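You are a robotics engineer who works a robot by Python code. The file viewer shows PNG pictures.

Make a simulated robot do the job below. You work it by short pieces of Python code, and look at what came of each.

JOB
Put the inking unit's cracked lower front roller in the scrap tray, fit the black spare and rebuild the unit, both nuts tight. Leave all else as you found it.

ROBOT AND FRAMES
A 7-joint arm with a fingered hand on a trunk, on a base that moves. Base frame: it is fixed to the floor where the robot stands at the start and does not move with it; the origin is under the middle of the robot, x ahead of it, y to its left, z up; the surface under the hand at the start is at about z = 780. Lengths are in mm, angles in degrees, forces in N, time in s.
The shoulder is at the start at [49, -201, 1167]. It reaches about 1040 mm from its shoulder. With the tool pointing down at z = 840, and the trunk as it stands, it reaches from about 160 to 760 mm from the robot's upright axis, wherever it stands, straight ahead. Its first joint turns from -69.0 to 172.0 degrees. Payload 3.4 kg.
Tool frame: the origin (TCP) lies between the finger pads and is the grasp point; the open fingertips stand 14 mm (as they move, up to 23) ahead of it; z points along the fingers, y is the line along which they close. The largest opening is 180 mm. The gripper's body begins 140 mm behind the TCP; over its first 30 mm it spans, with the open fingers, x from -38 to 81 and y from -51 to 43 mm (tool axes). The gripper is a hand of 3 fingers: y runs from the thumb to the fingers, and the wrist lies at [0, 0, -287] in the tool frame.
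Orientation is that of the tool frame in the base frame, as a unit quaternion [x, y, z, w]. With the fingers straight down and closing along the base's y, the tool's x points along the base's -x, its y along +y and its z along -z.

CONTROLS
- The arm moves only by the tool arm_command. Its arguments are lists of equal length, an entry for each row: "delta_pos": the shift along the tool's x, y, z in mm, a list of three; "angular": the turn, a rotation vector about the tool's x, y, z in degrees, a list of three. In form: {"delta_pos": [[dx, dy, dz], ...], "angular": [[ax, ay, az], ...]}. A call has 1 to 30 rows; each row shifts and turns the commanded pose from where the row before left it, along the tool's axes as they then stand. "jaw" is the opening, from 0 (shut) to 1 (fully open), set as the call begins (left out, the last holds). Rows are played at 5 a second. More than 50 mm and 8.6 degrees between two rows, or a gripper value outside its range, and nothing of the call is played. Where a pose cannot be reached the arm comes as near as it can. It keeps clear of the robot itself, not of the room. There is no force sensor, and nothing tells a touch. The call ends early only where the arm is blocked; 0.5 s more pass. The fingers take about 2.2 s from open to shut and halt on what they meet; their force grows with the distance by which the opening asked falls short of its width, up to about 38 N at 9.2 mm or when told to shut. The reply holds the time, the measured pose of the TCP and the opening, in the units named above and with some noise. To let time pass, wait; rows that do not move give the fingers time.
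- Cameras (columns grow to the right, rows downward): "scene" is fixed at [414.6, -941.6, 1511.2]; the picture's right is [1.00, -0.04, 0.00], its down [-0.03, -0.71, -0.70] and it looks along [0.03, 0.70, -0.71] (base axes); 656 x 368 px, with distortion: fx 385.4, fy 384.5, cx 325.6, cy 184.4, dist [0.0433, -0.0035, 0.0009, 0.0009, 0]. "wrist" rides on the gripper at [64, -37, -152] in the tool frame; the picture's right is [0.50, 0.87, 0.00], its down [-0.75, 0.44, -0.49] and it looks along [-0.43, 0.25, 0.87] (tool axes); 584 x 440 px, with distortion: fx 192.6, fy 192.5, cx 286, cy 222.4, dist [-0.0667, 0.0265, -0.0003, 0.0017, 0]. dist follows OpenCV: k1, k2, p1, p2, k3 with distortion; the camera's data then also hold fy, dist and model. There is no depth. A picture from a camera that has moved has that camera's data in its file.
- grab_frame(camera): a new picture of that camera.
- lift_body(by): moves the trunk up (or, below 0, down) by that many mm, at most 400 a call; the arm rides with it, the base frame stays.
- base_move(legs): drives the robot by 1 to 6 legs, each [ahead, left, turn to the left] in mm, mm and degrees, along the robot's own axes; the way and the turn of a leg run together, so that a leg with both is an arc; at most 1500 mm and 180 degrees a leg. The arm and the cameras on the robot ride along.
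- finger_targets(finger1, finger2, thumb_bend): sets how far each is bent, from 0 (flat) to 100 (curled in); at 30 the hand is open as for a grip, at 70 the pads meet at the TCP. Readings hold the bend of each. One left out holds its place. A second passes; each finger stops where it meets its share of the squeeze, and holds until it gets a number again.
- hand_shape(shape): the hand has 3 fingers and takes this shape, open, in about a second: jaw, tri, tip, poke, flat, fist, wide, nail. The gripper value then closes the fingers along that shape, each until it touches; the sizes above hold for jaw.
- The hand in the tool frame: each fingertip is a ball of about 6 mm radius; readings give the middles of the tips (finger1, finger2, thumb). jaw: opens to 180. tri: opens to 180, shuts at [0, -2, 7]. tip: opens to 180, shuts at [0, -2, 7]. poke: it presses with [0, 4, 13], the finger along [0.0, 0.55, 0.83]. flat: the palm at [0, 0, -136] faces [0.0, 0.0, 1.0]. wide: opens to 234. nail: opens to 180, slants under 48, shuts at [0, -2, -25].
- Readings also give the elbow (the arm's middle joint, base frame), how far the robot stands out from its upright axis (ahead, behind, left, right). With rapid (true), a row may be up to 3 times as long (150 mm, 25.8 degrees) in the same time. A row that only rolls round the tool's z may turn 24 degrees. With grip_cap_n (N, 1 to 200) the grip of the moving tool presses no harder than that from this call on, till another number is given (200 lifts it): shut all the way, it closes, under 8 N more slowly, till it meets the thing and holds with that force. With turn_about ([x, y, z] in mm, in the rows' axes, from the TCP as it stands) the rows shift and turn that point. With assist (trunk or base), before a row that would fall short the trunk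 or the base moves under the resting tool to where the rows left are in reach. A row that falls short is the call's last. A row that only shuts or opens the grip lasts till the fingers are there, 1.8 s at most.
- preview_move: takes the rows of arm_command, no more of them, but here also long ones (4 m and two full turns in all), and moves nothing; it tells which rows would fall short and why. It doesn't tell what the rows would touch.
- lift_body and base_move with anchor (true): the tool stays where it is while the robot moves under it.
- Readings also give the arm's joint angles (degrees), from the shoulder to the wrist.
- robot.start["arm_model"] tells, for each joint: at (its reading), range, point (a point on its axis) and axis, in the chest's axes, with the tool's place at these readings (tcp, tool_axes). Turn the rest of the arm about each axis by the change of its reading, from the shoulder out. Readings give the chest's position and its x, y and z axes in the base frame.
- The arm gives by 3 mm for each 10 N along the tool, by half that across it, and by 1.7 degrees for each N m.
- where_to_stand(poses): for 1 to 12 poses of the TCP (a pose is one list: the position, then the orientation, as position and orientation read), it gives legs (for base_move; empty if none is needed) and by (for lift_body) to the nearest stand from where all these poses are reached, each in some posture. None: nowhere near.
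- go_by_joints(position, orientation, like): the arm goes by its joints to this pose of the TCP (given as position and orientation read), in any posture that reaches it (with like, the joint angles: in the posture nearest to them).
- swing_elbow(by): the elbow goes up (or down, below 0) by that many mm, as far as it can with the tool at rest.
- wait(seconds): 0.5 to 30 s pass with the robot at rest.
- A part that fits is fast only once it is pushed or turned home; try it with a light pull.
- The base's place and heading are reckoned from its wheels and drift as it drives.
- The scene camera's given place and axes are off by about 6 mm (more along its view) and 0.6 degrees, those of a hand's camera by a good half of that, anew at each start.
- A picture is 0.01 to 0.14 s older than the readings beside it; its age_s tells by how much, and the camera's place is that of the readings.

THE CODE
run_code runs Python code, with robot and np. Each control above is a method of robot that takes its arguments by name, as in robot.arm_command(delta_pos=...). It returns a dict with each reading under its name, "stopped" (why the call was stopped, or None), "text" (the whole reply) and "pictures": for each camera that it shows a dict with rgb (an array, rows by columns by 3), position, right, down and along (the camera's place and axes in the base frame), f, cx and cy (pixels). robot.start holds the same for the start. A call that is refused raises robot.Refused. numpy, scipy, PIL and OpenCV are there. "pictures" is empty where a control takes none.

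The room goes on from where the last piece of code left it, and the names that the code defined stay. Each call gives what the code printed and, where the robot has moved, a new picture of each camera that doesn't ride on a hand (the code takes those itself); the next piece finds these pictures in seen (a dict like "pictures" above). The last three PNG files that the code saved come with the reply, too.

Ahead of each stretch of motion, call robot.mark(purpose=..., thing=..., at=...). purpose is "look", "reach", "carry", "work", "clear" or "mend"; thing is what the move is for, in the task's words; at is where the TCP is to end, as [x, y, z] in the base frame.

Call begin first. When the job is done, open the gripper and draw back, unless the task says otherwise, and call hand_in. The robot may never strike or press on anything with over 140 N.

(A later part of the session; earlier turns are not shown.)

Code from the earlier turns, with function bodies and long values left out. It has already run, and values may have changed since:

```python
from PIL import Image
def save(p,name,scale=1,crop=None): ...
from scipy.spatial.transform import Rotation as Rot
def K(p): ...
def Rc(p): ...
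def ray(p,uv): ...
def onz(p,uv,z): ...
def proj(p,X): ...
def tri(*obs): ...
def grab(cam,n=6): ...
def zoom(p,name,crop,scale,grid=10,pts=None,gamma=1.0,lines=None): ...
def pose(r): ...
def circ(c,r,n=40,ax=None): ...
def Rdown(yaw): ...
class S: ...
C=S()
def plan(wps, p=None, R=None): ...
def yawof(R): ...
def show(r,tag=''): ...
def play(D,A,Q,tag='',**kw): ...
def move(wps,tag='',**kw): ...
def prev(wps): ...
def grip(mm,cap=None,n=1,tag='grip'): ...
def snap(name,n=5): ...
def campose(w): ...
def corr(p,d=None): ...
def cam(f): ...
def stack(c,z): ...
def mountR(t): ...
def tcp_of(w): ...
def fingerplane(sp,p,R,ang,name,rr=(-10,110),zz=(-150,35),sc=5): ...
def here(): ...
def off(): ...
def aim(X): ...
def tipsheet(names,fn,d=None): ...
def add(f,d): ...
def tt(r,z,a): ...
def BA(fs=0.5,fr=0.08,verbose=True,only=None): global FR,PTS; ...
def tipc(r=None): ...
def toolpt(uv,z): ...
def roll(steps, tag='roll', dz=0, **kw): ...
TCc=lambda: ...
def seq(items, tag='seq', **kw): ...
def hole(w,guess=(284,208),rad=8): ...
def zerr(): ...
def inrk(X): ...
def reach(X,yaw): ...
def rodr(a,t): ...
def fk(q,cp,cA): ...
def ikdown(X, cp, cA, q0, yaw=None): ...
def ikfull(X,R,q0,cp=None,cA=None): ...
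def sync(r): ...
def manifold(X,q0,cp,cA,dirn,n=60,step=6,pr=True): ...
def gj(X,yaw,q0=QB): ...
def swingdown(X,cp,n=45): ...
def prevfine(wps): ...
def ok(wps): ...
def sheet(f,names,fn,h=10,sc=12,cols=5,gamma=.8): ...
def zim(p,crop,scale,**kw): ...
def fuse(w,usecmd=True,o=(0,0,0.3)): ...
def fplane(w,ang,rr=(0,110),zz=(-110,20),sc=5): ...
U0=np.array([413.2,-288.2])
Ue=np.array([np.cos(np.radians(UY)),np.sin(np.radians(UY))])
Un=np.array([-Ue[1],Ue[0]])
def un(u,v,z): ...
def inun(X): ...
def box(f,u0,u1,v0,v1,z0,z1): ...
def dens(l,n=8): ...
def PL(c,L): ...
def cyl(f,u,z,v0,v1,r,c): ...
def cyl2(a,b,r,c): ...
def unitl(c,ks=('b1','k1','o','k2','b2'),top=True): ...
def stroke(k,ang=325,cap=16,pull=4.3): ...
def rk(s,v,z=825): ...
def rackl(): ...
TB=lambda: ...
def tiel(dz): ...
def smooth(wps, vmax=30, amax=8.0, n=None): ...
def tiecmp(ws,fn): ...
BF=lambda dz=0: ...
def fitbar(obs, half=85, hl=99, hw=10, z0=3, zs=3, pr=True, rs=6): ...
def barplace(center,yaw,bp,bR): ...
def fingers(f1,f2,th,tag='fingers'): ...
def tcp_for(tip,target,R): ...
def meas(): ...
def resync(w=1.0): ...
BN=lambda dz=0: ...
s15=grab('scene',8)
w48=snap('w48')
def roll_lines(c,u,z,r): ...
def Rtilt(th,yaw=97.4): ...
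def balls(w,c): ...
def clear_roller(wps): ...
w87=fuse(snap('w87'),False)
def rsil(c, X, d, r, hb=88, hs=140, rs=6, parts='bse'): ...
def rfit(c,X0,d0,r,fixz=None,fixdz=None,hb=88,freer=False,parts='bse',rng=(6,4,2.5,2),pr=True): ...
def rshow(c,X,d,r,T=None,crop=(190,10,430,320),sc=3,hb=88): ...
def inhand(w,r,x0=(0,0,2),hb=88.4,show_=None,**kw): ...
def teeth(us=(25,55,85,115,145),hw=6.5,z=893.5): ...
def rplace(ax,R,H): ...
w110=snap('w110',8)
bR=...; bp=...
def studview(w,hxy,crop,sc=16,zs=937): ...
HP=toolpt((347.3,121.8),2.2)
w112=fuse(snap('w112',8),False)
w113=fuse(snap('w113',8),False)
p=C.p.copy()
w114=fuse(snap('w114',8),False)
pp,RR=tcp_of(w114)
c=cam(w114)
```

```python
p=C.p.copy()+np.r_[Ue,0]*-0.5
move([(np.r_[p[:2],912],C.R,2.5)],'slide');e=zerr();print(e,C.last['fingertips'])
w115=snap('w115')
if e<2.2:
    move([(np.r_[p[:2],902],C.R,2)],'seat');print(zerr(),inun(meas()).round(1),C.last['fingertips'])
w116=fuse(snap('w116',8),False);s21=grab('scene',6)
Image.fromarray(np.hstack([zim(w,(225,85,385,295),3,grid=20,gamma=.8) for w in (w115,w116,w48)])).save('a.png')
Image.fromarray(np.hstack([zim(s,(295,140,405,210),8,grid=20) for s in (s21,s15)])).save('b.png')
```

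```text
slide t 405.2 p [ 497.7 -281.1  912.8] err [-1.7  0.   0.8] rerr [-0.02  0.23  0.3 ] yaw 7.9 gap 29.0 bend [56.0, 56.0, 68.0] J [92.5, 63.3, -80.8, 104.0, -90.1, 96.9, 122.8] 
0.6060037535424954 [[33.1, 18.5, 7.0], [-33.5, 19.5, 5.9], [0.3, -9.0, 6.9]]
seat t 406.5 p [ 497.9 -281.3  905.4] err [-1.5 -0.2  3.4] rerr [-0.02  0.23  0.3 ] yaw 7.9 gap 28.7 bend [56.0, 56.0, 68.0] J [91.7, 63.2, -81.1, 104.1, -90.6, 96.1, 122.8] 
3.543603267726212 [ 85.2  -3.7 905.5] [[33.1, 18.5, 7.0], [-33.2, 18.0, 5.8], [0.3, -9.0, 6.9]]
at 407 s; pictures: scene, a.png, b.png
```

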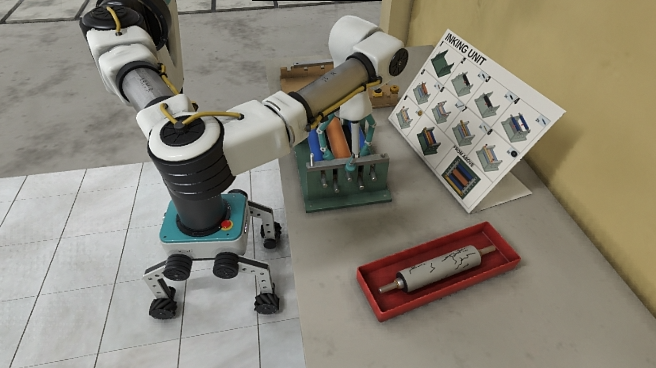

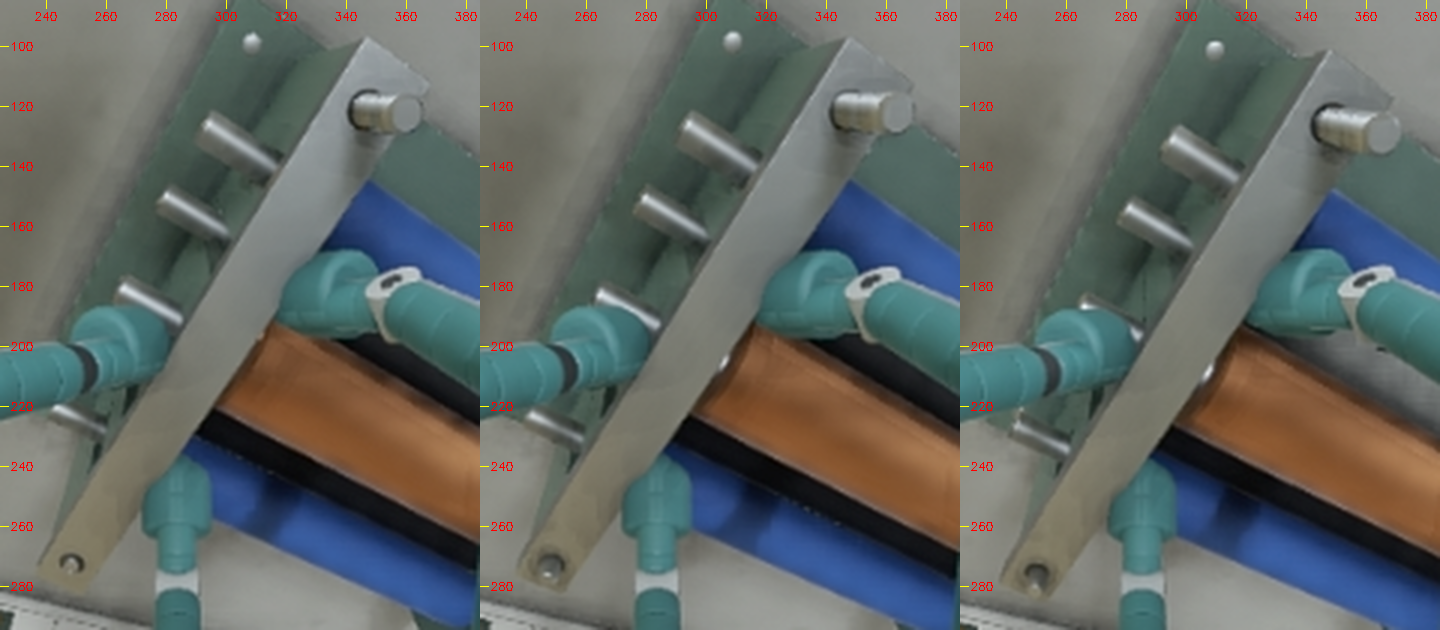

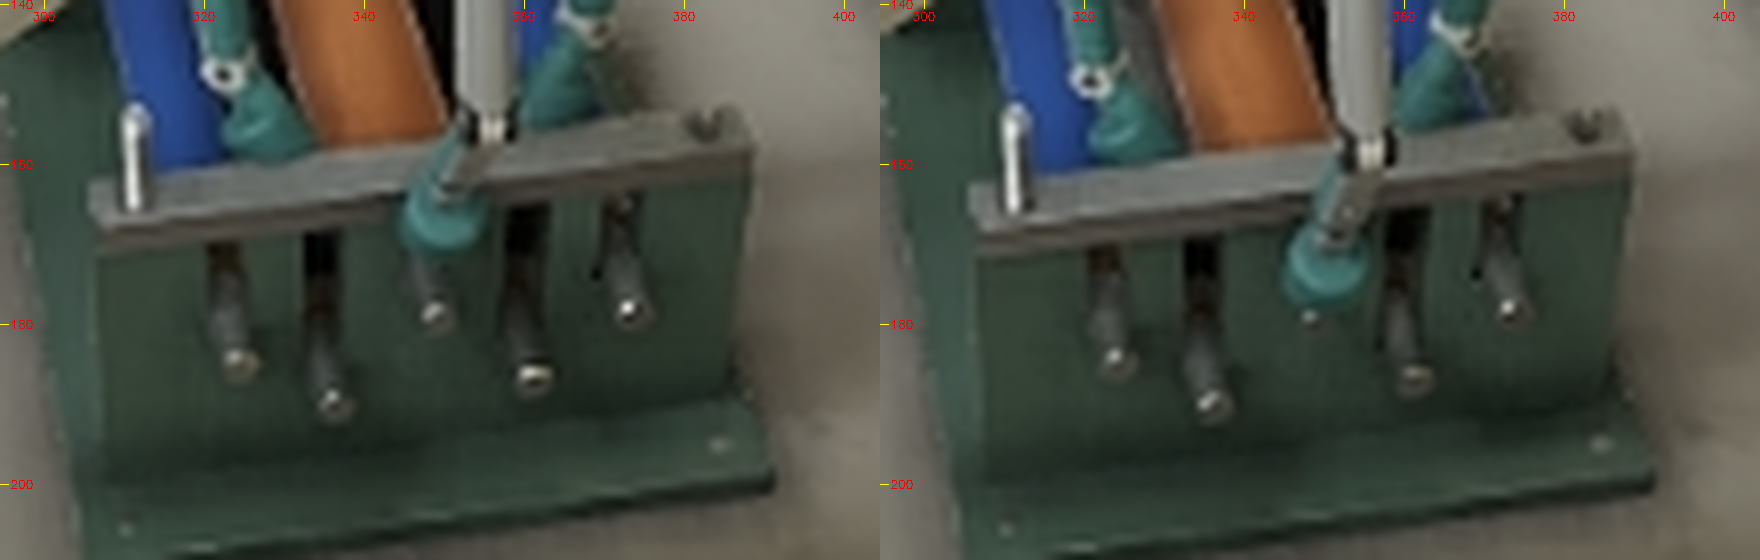

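```python
p=C.p.copy()
move([(p+[0,0,3],C.R,5)],'ease')
robot.mark(purpose='clear',thing='near grey bar',at=list(map(float,C.p+[0,0,45])))
fingers(47,47,60)
c=cam(w87);b=onz(c,(335.6,113.3),835);a=onz(c,(250.2,269),835);BFc=(a+b)/2;yF=np.degrees(np.arctan2(*(b-a)[1::-1]));print(inrk(a).round(1),inrk(b).round(1),np.linalg.norm(a-b),yF)
RF=Rdown(yF);tF=BFc-RF.apply([0,5,2.5])
robot.mark(purpose='reach',thing='far grey bar',at=list(map(float,tF)))
p=C.p.copy()
wps=smooth([(p+[0,2,32],C.R),(un(110,120,950),RF),(un(118,330,940),RF),(tF+[4,-25,60],RF),(tF+[4,0,26],RF)],vmax=42)
if ok(wps+[(tF+[4,0,0],RF,15)]):
    move(wps,'to barF');w117=fuse(snap('w117'),False);c=cam(w117)
    zoom(c,'a.png',(200,80,400,300),5,grid=20,pts=proj(c,np.array([a,b])));print(RF.inv().apply(BFc-meas()).round(1))
```

```text
ease t 407.1 p [ 498.7 -280.3  906.1] err [-0.7  0.8  1.1] rerr [-0.02  0.34  0.3 ] yaw 7.9 gap 28.8 bend [56.0, 56.0, 68.0] J [91.8, 63.2, -81.0, 104.0, -90.5, 96.3, 122.8] 
fingers t 408.1 p [ 498.8 -280.1  906.4] err [-0.6  1.   1.4] rerr [-0.02  0.23  0.3 ] yaw 7.9 gap 61.4 bend [47.0, 47.0, 60.0] J [91.8, 63.3, -80.9, 104.0, -90.5, 96.2, 122.7] 
   tips [[50.1, 29.4, 6.7], [-50.7, 29.3, 6.6], [0.2, -29.2, 7.0]]
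[ 57.2 221.9 835. ] [229.3 223.5 835. ] 172.101848668048 8.25135552444431
22 every row is in reach

to barF t 413.6 p [452.7 315.6 865. ] err [-5.3 -3.8  1.5] rerr [-0.02  0.23  0.12] yaw 8.4 gap 61.4 bend [47.0, 47.0, 60.0] J [93.4, -20.4, -88.8, 55.8, -92.8, 90.5, 157.8] 
[-1.3  8.6 30.8]
at 414 s; pictures: scene, a.png
```

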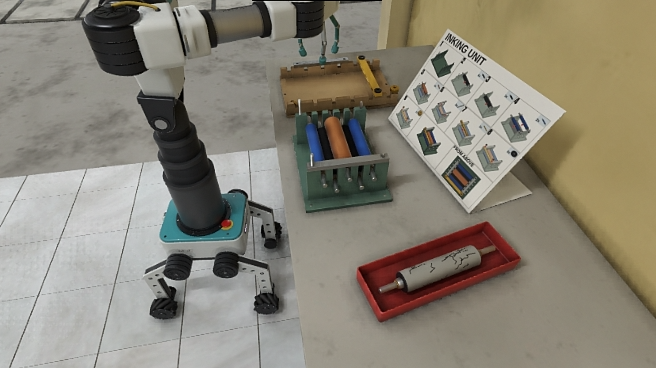

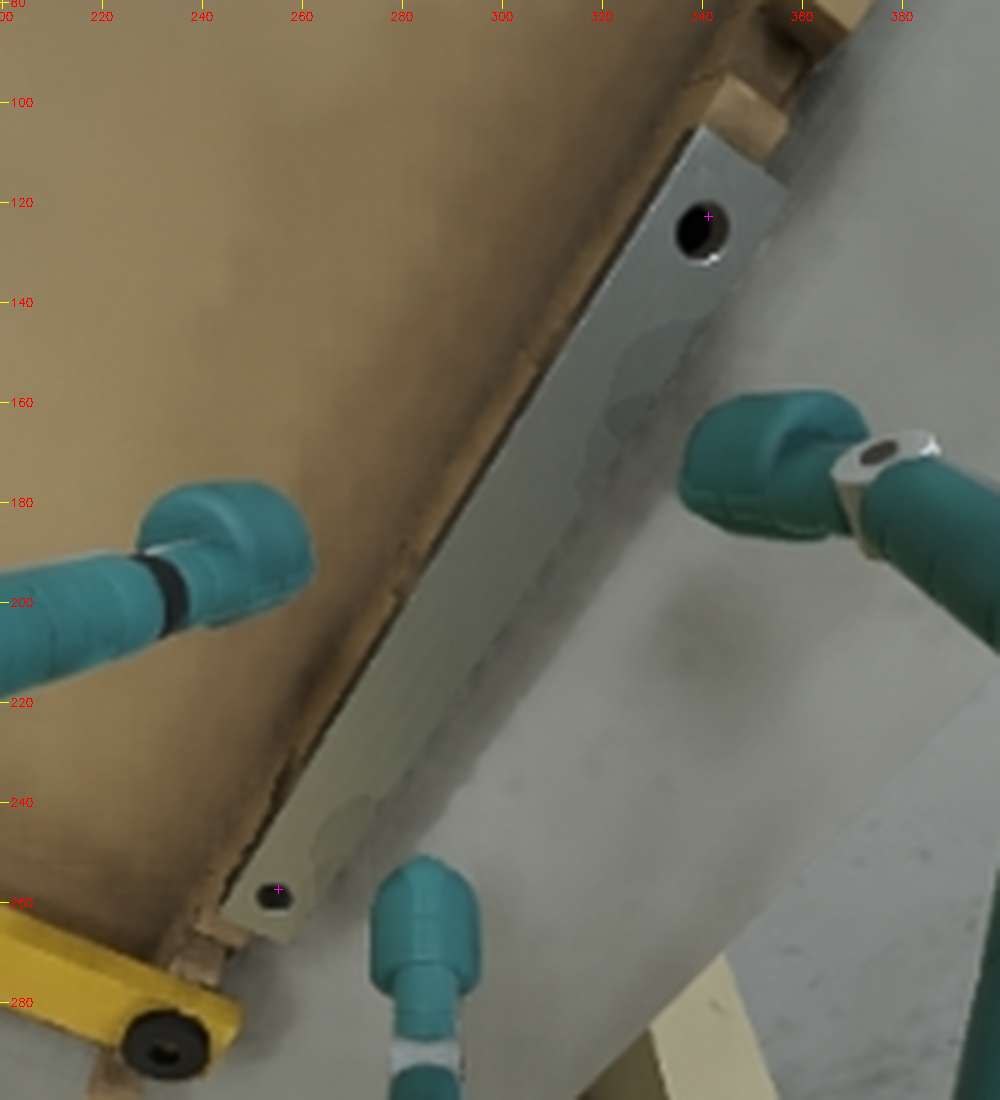

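```python
a=onz(c,(340,125.7),835);b=onz(c,(254.3,258.6),835);BFc=(a+b)/2;d=RF.inv().apply(BFc-meas());print(d.round(1),np.linalg.norm(a-b),np.degrees(np.arctan2(*(b-a)[1::-1])))
tg=C.p+RF.apply([d[0],d[1]-5,0])
move([(np.r_[tg[:2],846],RF,9),(np.r_[tg[:2],836.5],RF,3)],'down',grip_cap_n=18);print(RF.inv().apply(BFc-meas()).round(1))
fingers(55,55,76)
w118=snap('w118')
robot.mark(purpose='carry',thing='far grey bar',at=list(map(float,un(85,215,906))))
p=C.p.copy()
move([(p+[0,0,6],RF,3),(p+[0,0,24],RF,6)],'lift');print(C.last['fingertips'])
w119=snap('w119',8)
Image.fromarray(np.hstack([zim(w,(225,85,385,295),5,grid=20,gamma=.8) for w in (w118,w119)])).save('a.png')
```

```text
[-3.6  8.8 30.8] 171.84676809355722 7.99294788280784
down t 415.3 p [456.5 321.9 838.2] err [-4.6 -1.8  1.7] rerr [-0.02  0.23  0.12] yaw 8.4 gap 61.4 bend [47.0, 47.0, 60.0] J [91.1, -21.7, -90.5, 53.1, -94.0, 88.4, 156.5] 
[0.7 2.3 2.9]
fingers t 416.6 p [456.6 322.4 838.5] err [-4.5 -1.3  2. ] rerr [-0.01  0.11  0.12] yaw 8.4 gap 30.1 bend [54.0, 54.0, 69.0] J [91.2, -21.7, -90.5, 53.2, -94.0, 88.4, 156.5] 
   tips [[35.0, 21.3, 8.4], [-35.3, 22.5, 9.8], [0.4, -5.5, 4.5]]
lift t 418.3 p [456.8 322.8 861.2] err [-4.3 -0.9  0.7] rerr [-0.13  0.22  0.12] yaw 8.4 gap 30.1 bend [54.0, 54.0, 69.0] J [93.2, -21.7, -89.1, 53.4, -92.9, 90.2, 156.6] 
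[[35.7, 23.3, 8.5], [-34.5, 24.0, 9.2], [-0.3, -4.4, 5.2]]
at 418 s; pictures: scene, a.png
```

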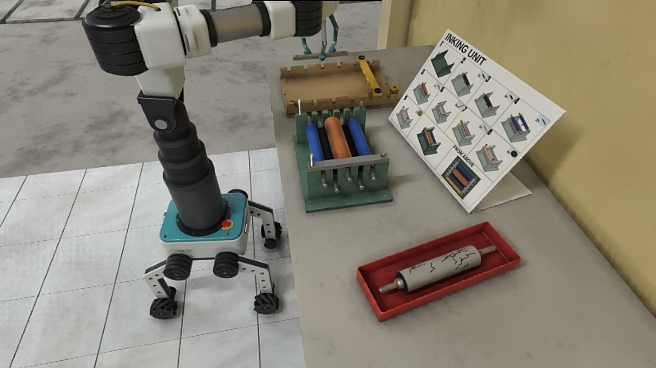

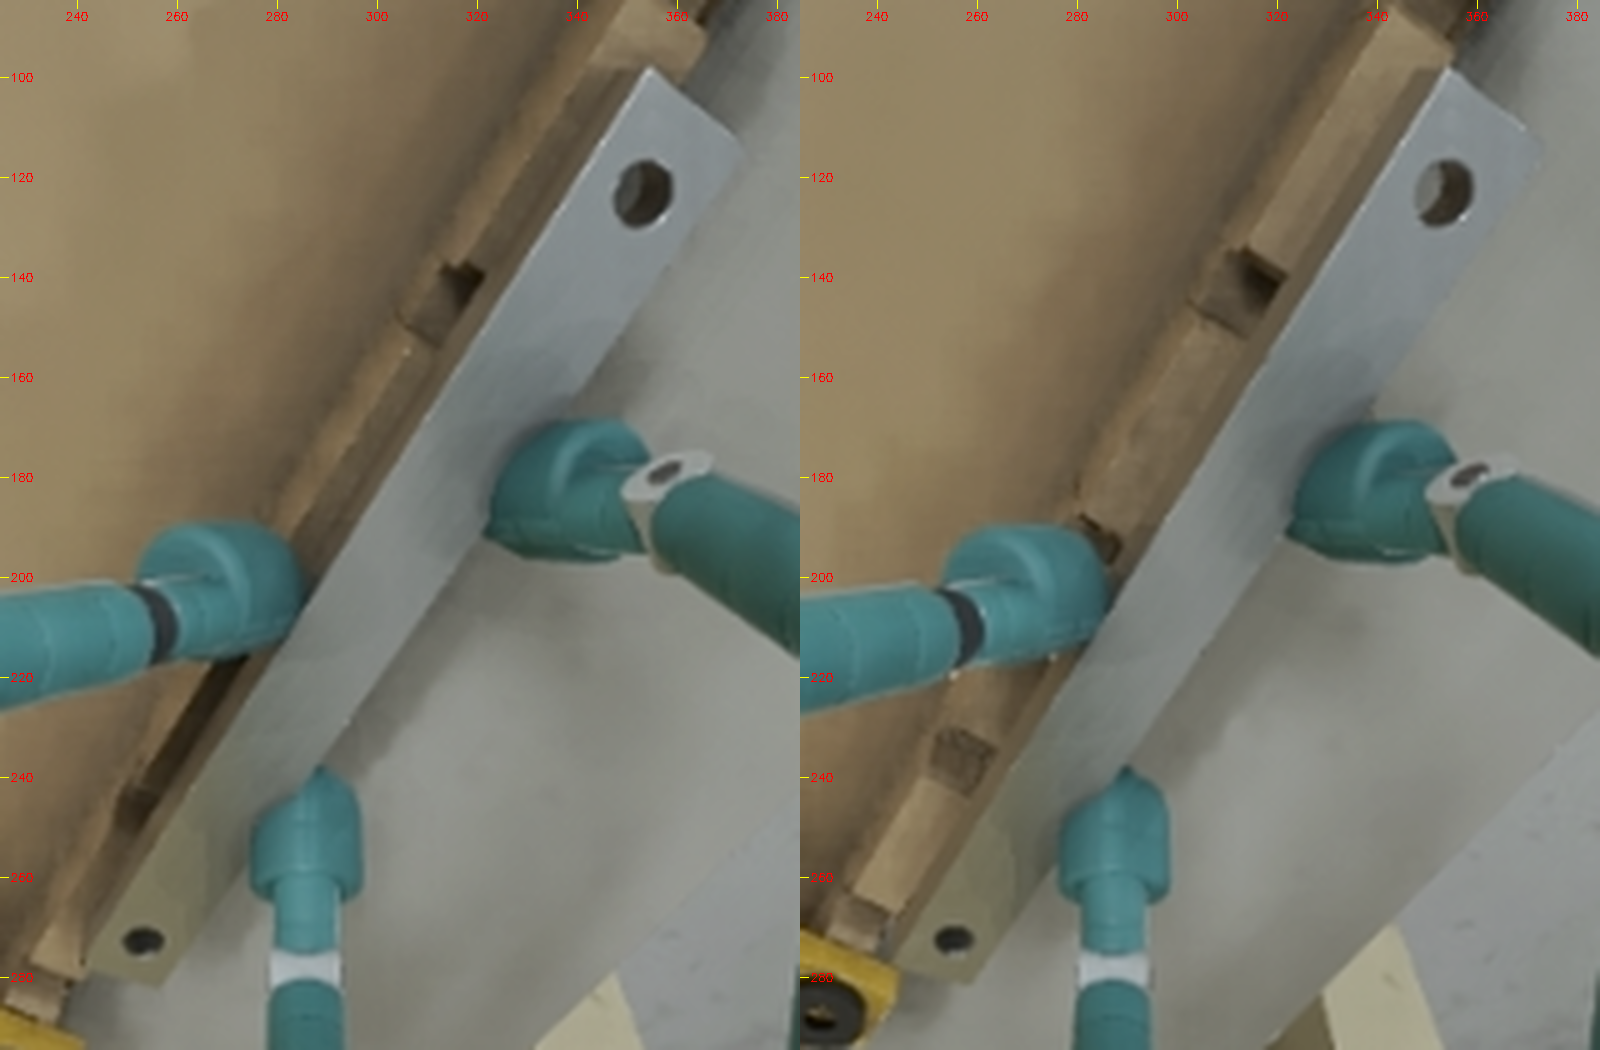

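```python
bp,bR=fitbar(dict(hp=(353.3,123),hm=(254.8,272.3),pm=(354,97.5),pp=(373.5,114.5),mm=(242.5,277.5),mp=(258,281)),hl=98,z0=2,zs=2,rs=40)
def barl(bp,bR,hl=98,hw=10,th=10):
    f=lambda x,y,z:bp+bR.apply([x,y,z])
    L=[[f(hl,hw,0),f(hl,-hw,0),f(-hl,-hw,0),f(-hl,hw,0),f(hl,hw,0)],[f(hl,-hw,0),f(hl,-hw,th),f(-hl,-hw,th),f(-hl,-hw,0)]]
    for x in(85,-85): L+=[circ(f(x,0,0),4.65,ax=bR.apply([0,0,1]))]
    L+=[circ(f(85,0,th),4.65,ax=bR.apply([0,0,1]))]
    return L
def tcam(w):
    c=dict(TCc());c['rgb']=w['rgb'];return c
c=tcam(w119);c0=tcam(w110);bp0,bR0=np.array([-0.3,4.6,2.1]),Rot.from_rotvec(np.radians([-1.9,-.29,.51]))
Image.fromarray(np.vstack([np.hstack([zim(c,(325,90,385,150),12,grid=10,gamma=.8,lines=PL(c,barl(bp,bR))),zim(c,(325,90,385,150),12,grid=10,gamma=.8)]),np.hstack([zim(c0,(320,90,380,150),12,grid=10,gamma=.8,lines=PL(c0,barl(bp0,bR0))),zim(c,(230,230,290,290),12,grid=10,gamma=.8,lines=PL(c,barl(bp,bR)))])])).save('a.png')
```

```text
pos [ 1.1 10.2  3.4] rot [10.16 -0.36 -0.09] sd [0.41 0.33 0.98 2.56 0.86 0.35] res [[-0.2, 0.1], [0.1, -0.1], [0.5, 0.2], [0.3, -0.7], [-0.6, 0.0], [0.1, 0.4]] holes [[86.1, 10.0, 3.9], [-83.9, 10.4, 2.8]]
at 418 s; pictures: a.png
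```

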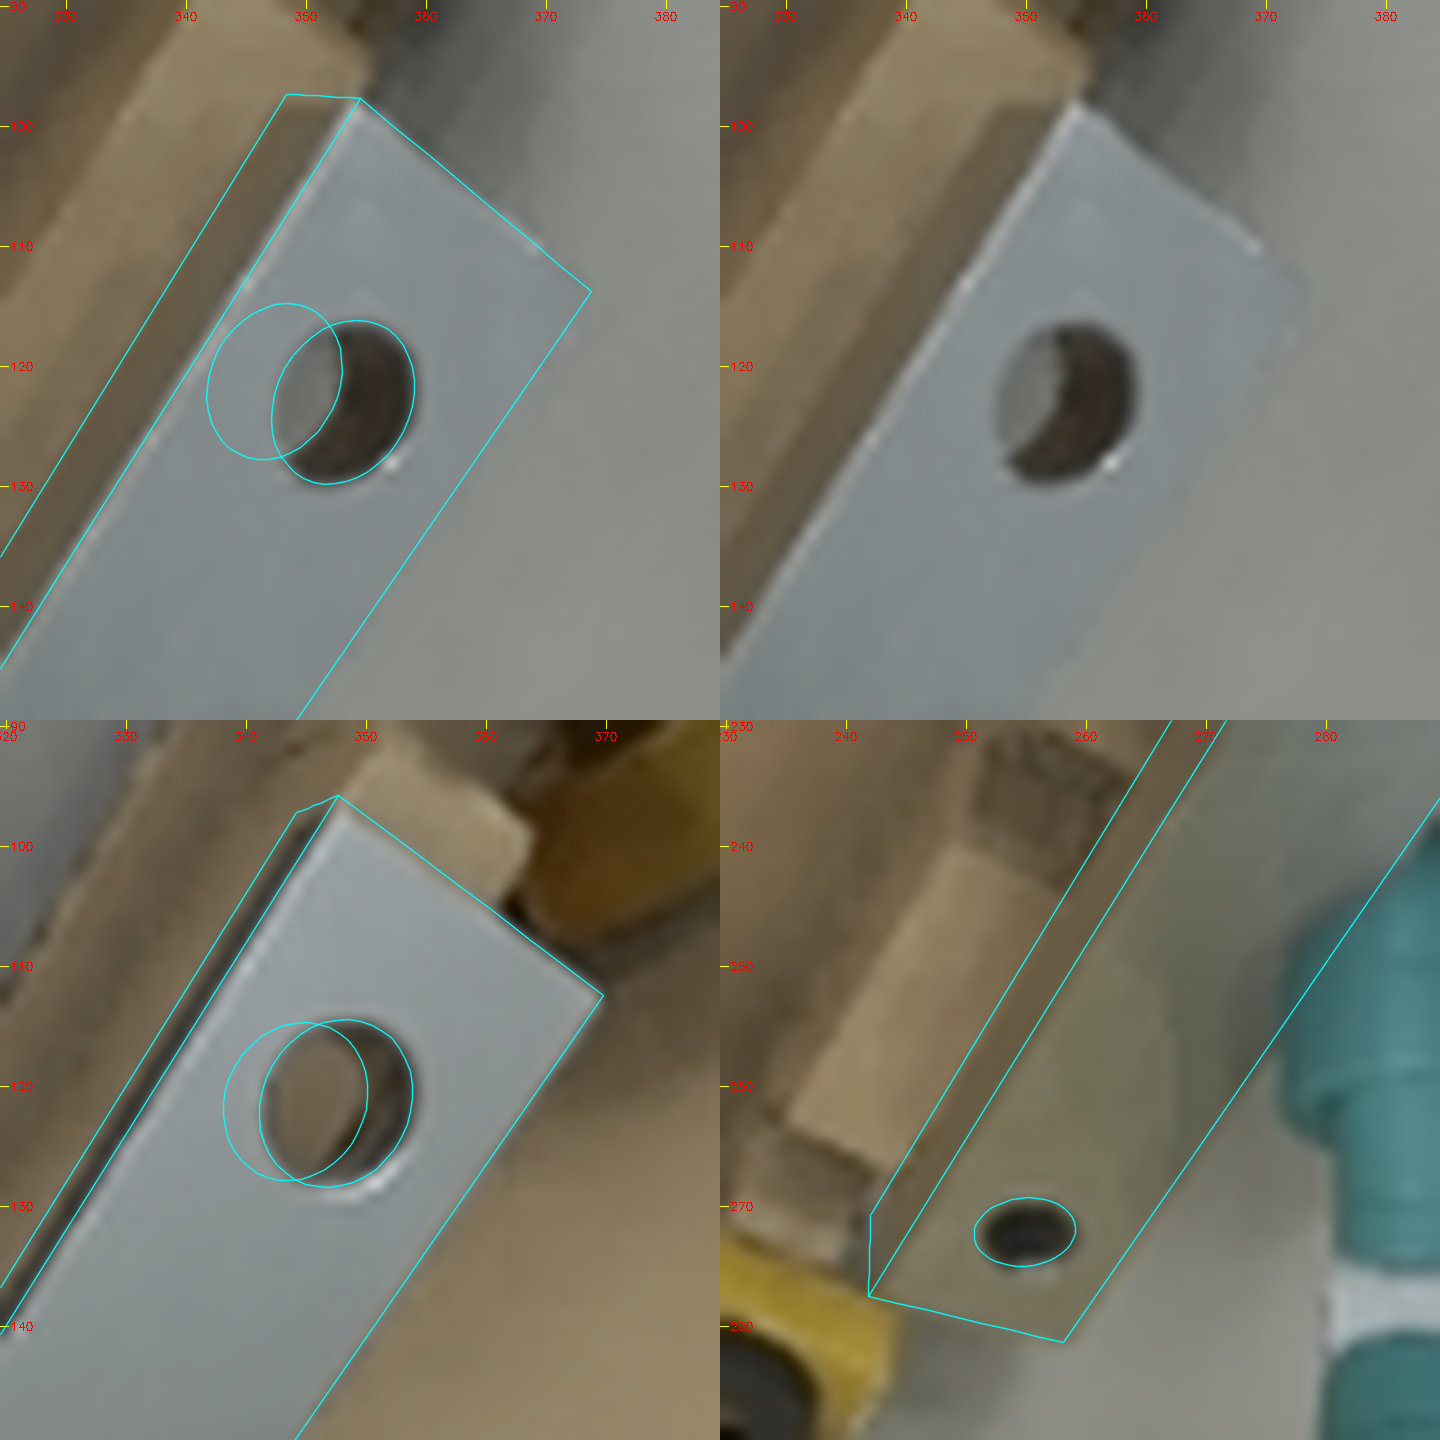

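```python
bR=Rot.from_rotvec(np.radians([10.5,-0.2,-0.09]))
Rt=Rdown(7.15)*bR.inv()
tp=un(84.9,220.1,953)-Rt.apply(bp)
p=C.p.copy()
wps=smooth([(un(119,560,905),C.R),(un(112,420,958),Rt),(un(92,270,966),Rt),(tp+[2.5,0,5],Rt),(tp+[2.5,0,-0.5],Rt)],n=24)
def holes(w):
    pp,RR=tcp_of(w);print('holes',[inun(pp+RR.apply(bp+bR.apply([t,0,0]))).round(1).tolist() for t in(85,-85)],'normal',inun(U0+0*pp if False else pp+(RR*bR).apply([0,0,-57.3])).round(1)-inun(pp).round(1),w['read']['fingertips'])
def studview2(w,crop,sc=16,zs=937,t=85):
    pp,RR=tcp_of(w);h=bp+bR.apply([t,0,0]);gap=(pp+RR.apply(h))[2]-zs;n=RR.inv().apply([0,0,-1.]);c=tcam(w)
    return zim(c,crop,sc,grid=5,gamma=.55,lines=PL(c,[circ(h+n*gap,3.5,ax=n),circ(h,4.65,ax=bR.apply([0,0,1]))]))
if ok(wps):
    move(wps,'carry');w120=fuse(snap('w120',8),False);holes(w120);c=cam(w120)
    L=teeth(hw=9)+[circ(un(0,220.2,937),3.5),circ(un(0,220.2,893.5),4),circ(un(170,220,910.4),2)]
    Image.fromarray(np.hstack([studview2(w120,(333,103,373,143),16),zim(c,(333,103,373,143),16,grid=5,gamma=.55,lines=PL(c,L))])).save('a.png')
    zoom(c,'b.png',(200,60,420,300),4,grid=20,lines=PL(c,L))
```

```text
24 every row is in reach

carry t 424.2 p [471.3 -70.6 954.9] err [-2.7 -1.2  0.9] rerr [-0.04  0.25  0.45] yaw 7.4 gap 30.3 bend [55.0, 55.0, 68.0] J [91.8, 42.9, -75.0, 106.4, -83.2, 94.4, 146.7] 
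holes [[0.3, 218.9, 953.6], [170.2, 219.6, 952.8]] normal [ 0.3  0.  57.3] [[36.2, 19.8, 6.6], [-35.3, 21.2, 6.6], [0.2, -8.6, 5.7]]
at 424 s; pictures: scene, a.png, b.png
```

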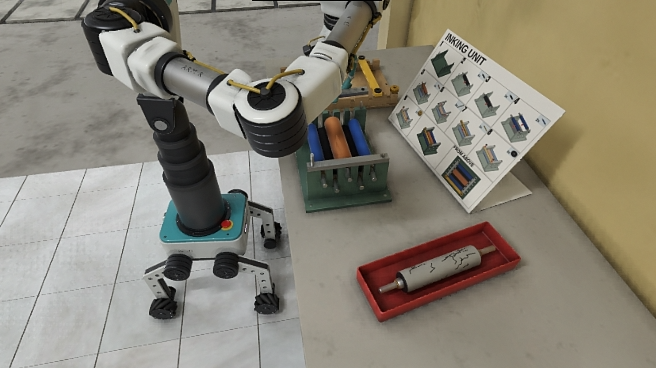

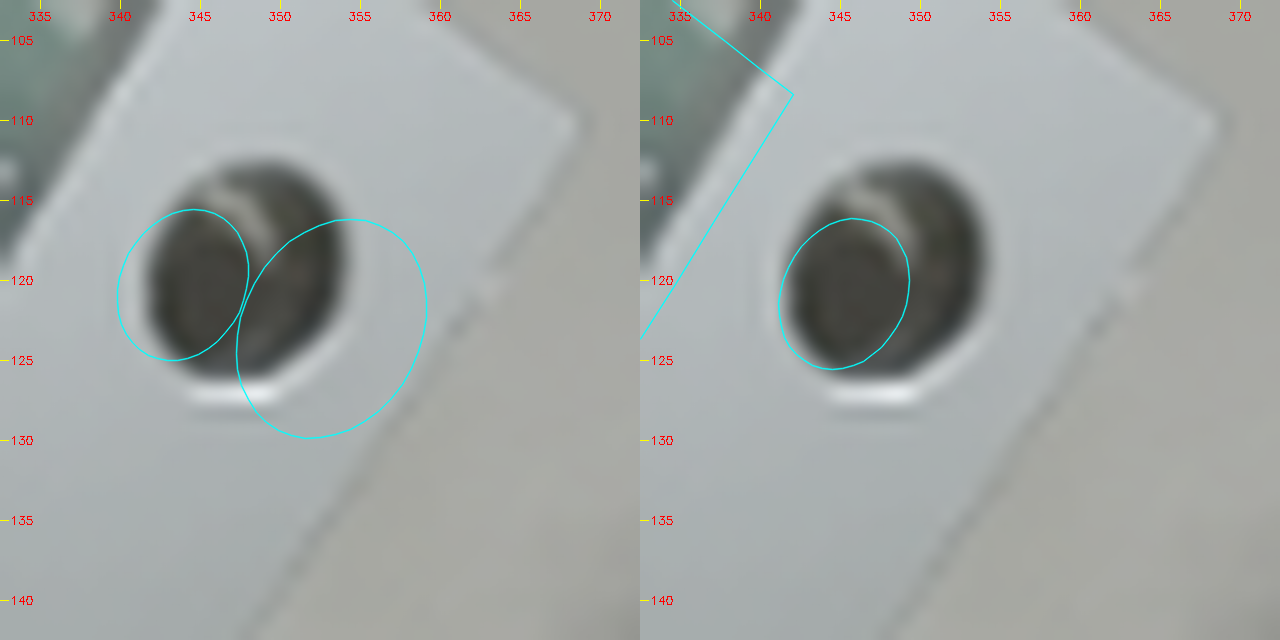

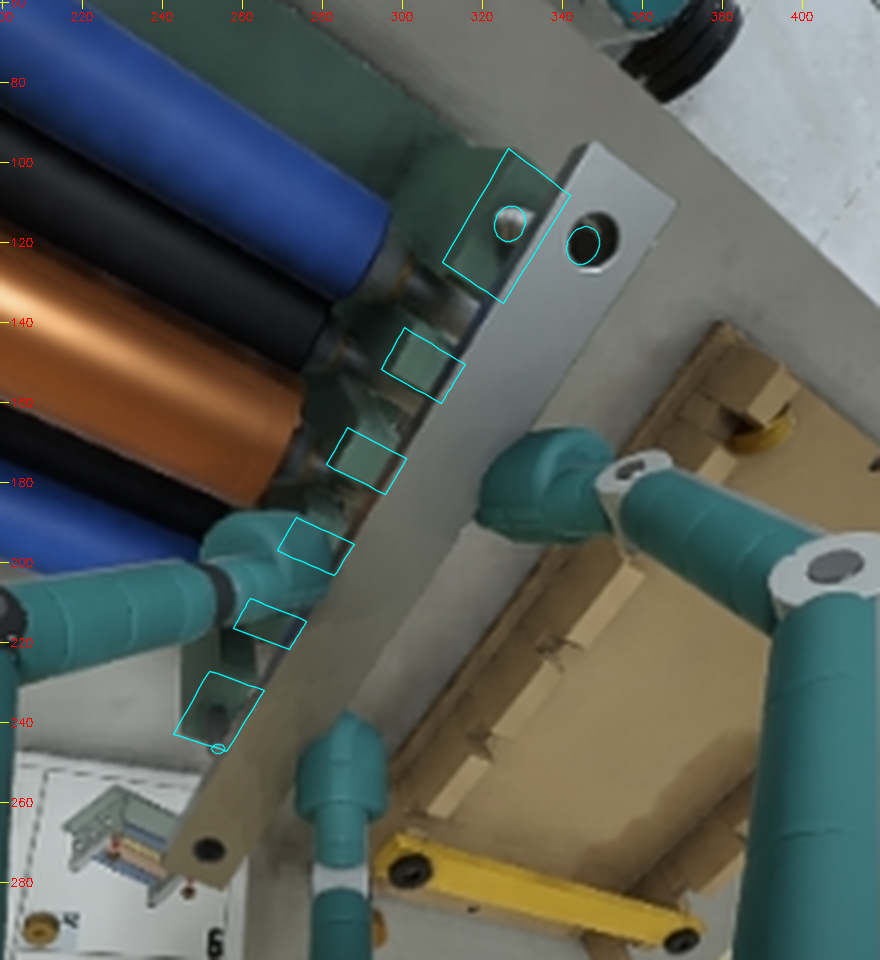

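```python
bp,bR=fitbar(dict(hp=(347.7,119.5),hm=(251.5,271.8),pm=(347.7,94.5),pp=(368.8,110.2),mm=(239.8,276),mp=(255.3,281.3)),hl=98,z0=2,zs=2,rs=40)
c=tcam(w120);ims=[]
for rl in(0,3,6):
    rv=np.degrees(bR.as_rotvec());rv[0]=rl
    ims.append(zim(c,(325,88,375,138),12,grid=10,gamma=.6,lines=PL(c,barl(bp,Rot.from_rotvec(np.radians(rv))))))
Image.fromarray(np.vstack([np.hstack(ims),np.hstack([zim(c,(325,88,375,138),12,grid=10,gamma=.6),zim(c,(230,238,280,288),12,grid=10,gamma=.7,lines=PL(c,barl(bp,bR))),zim(c,(230,238,280,288),12,grid=10,gamma=.7)])])).save('a.png')
```

```text
pos [1.  6.  3.2] rot [ 3.51 -0.82 -0.51] sd [0.41 0.29 0.96 2.86 0.86 0.27] res [[-0.1, 0.2], [0.3, -0.2], [0.1, -0.5], [0.2, -0.0], [-1.0, 0.3], [-0.1, 0.4]] holes [[86.0, 5.2, 4.4], [-84.0, 6.8, 2.0]]
at 424 s; pictures: a.png
```

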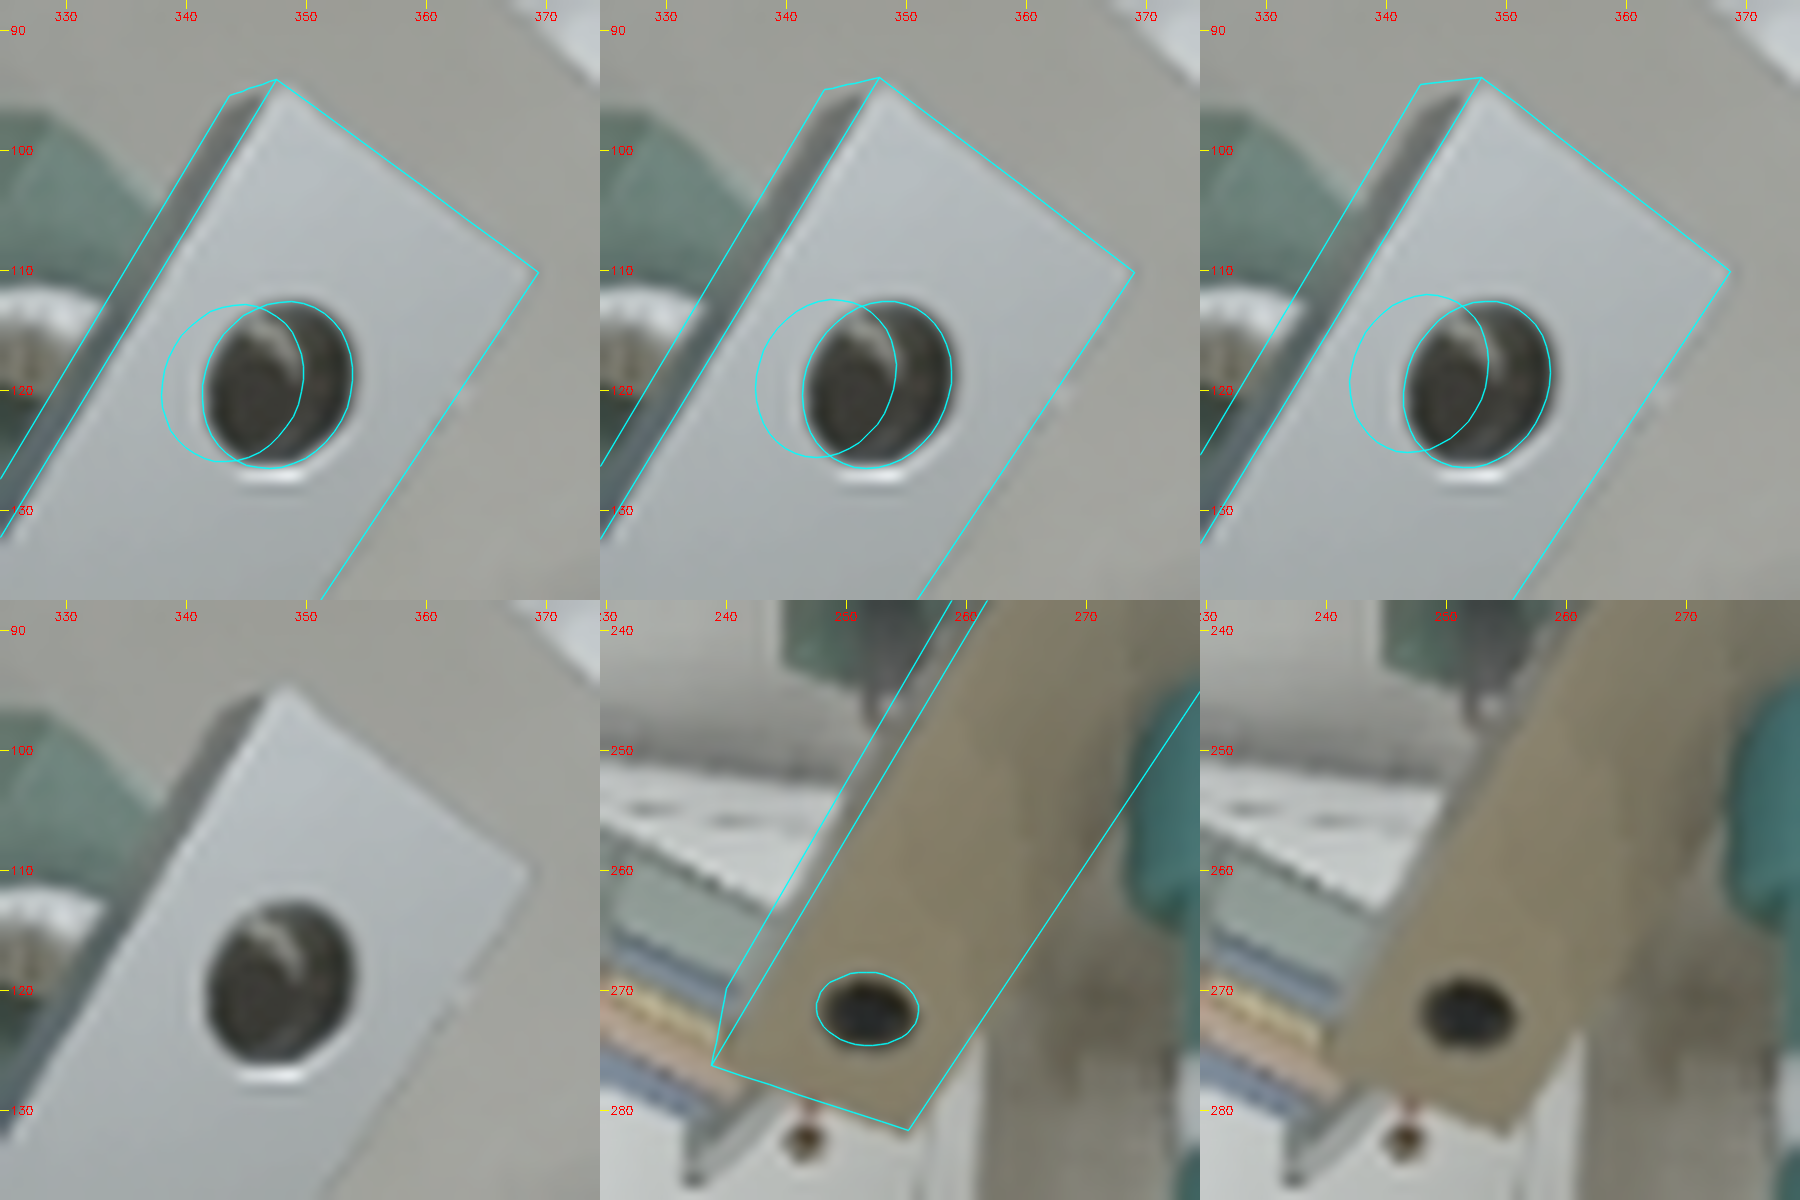

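```python
bR=Rot.from_rotvec(np.radians([0.5,-0.3,-0.5]));o_=meas()-C.p;print(o_)
Rt=Rdown(7.05)*Rot.from_rotvec(np.radians([-0.5,0,0.5]))
tp=un(84.9,220.1,951.5)-Rt.apply(bp)-o_
move([(tp+[0,0,1.5],Rt,10,3.5),(tp,Rt,2)],'upright');w121=fuse(snap('w121',8),False);holes(w121);c=cam(w121)
Image.fromarray(np.hstack([studview2(w121,(328,100,368,140),16),zim(c,(328,100,368,140),16,grid=5,gamma=.55,lines=PL(c,L))])).save('a.png')
zoom(c,'b.png',(200,60,420,300),4,grid=20,lines=PL(c,L))
```

```text
[-1.95267273 -0.77271134  0.73321172]
upright t 425.4 p [470.8 -63.8 954.3] err [-1.9  0.3  0.3] rerr [ 0.08 -0.03  0.56] yaw 7.1 gap 30.3 bend [55.0, 55.0, 68.0] J [95.9, 36.0, -78.6, 105.5, -86.6, 100.7, 152.9] 
holes [[0.1, 220.6, 951.3], [170.1, 221.1, 952.2]] normal [-0.3  0.  57.3] [[36.2, 19.8, 6.6], [-35.3, 21.2, 6.6], [0.2, -8.6, 5.7]]
at 425 s; pictures: scene, a.png, b.png
```

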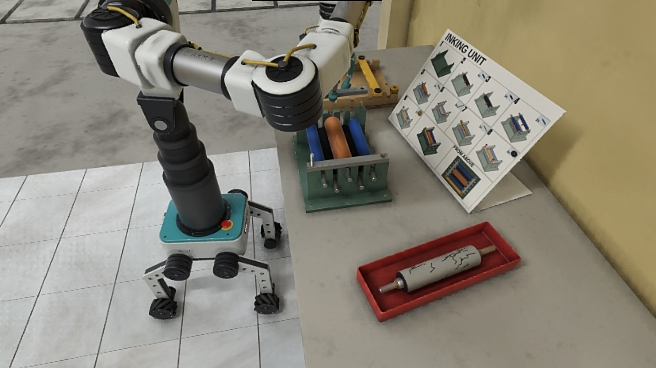

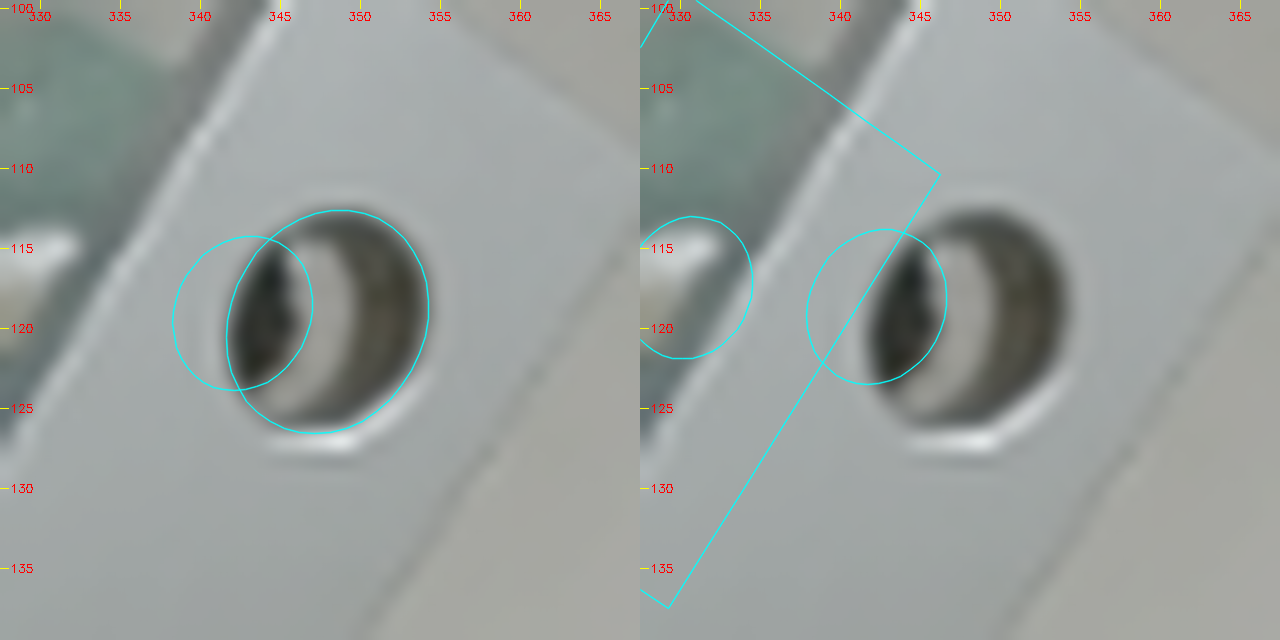

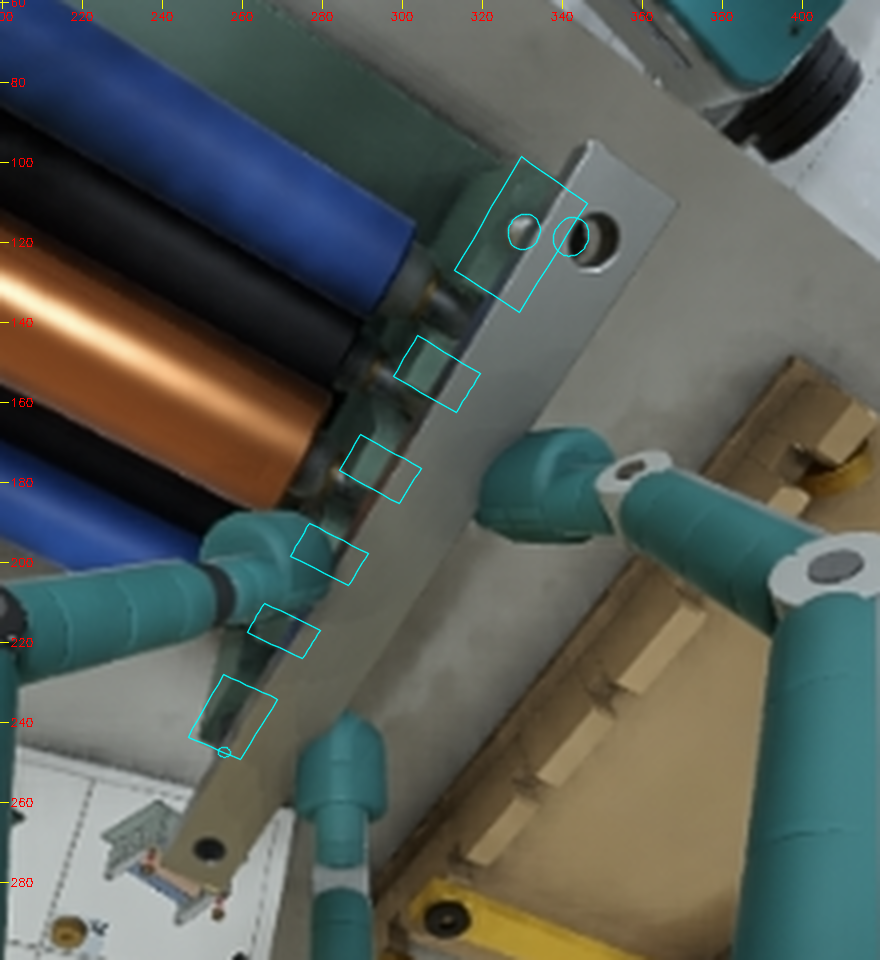

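```python
robot.mark(purpose='work',thing='far grey bar',at=list(map(float,un(85.5,214,906.5))))
p=C.p.copy()+np.r_[Un,0]*-0.8
move([(p+[0,0,-3],C.R,1.5)],'trim');w122=fuse(snap('w122',8),False);holes(w122)
Image.fromarray(np.hstack([studview2(w,(328,100,368,140),16) for w in(w121,w122)])).save('a.png')
```

```text
trim t 426.1 p [470.9 -65.3 951.9] err [-1.9 -0.4  0.9] rerr [ 0.19 -0.02  0.56] yaw 7.1 gap 30.3 bend [55.0, 55.0, 68.0] J [95.6, 36.3, -78.6, 105.8, -86.8, 100.5, 152.8] 
holes [[-0.7, 219.3, 948.5], [169.3, 219.8, 949.4]] normal [-0.3 -0.2 57.3] [[36.2, 19.8, 6.6], [-35.3, 21.2, 6.6], [0.2, -8.6, 5.7]]
at 426 s; pictures: scene, a.png
```

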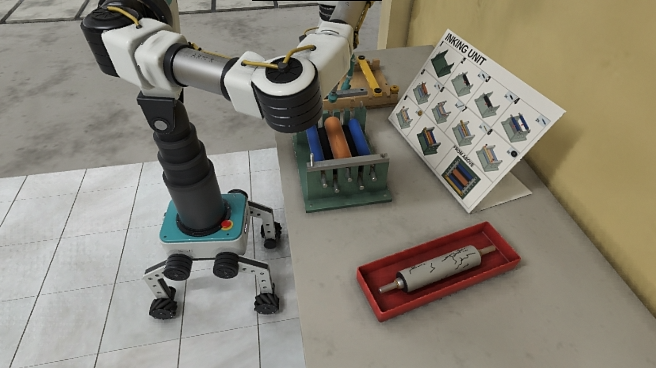

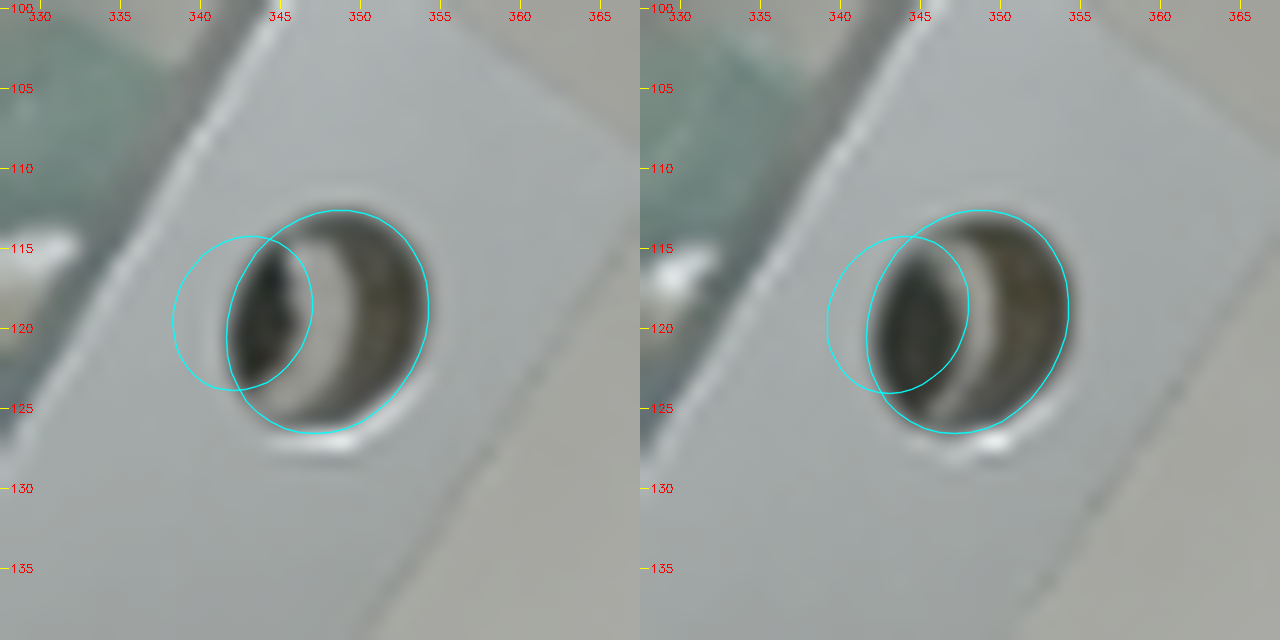

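```python
p=C.p.copy()+np.r_[Ue,0]*0.7
move([(p+[0,0,-0.7],C.R,2),(p+[0,0,-7],C.R,1.5)],'enter');w123=fuse(snap('w123',8),False);holes(w123)
Image.fromarray(np.hstack([studview2(w,(328,100,368,140),12) for w in(w122,w123)]+[zim(w,(237,252,267,292),12,grid=5,gamma=.7) for w in (w122,w123)])).save('a.png')
```

```text
enter t 427.7 p [469.5 -65.3 943.7] err [-4.  -0.5 -0.3] rerr [ 0.19 -0.02  0.56] yaw 7.1 gap 29.8 bend [55.0, 55.0, 68.0] J [94.9, 36.2, -79.0, 106.0, -87.5, 99.9, 153.0] 
holes [[-0.7, 220.1, 940.2], [169.3, 220.6, 941.1]] normal [-0.3 -0.1 57.3] [[34.6, 19.2, 7.5], [-35.3, 21.2, 6.6], [0.2, -8.6, 5.7]]
at 428 s; pictures: scene, a.png
```

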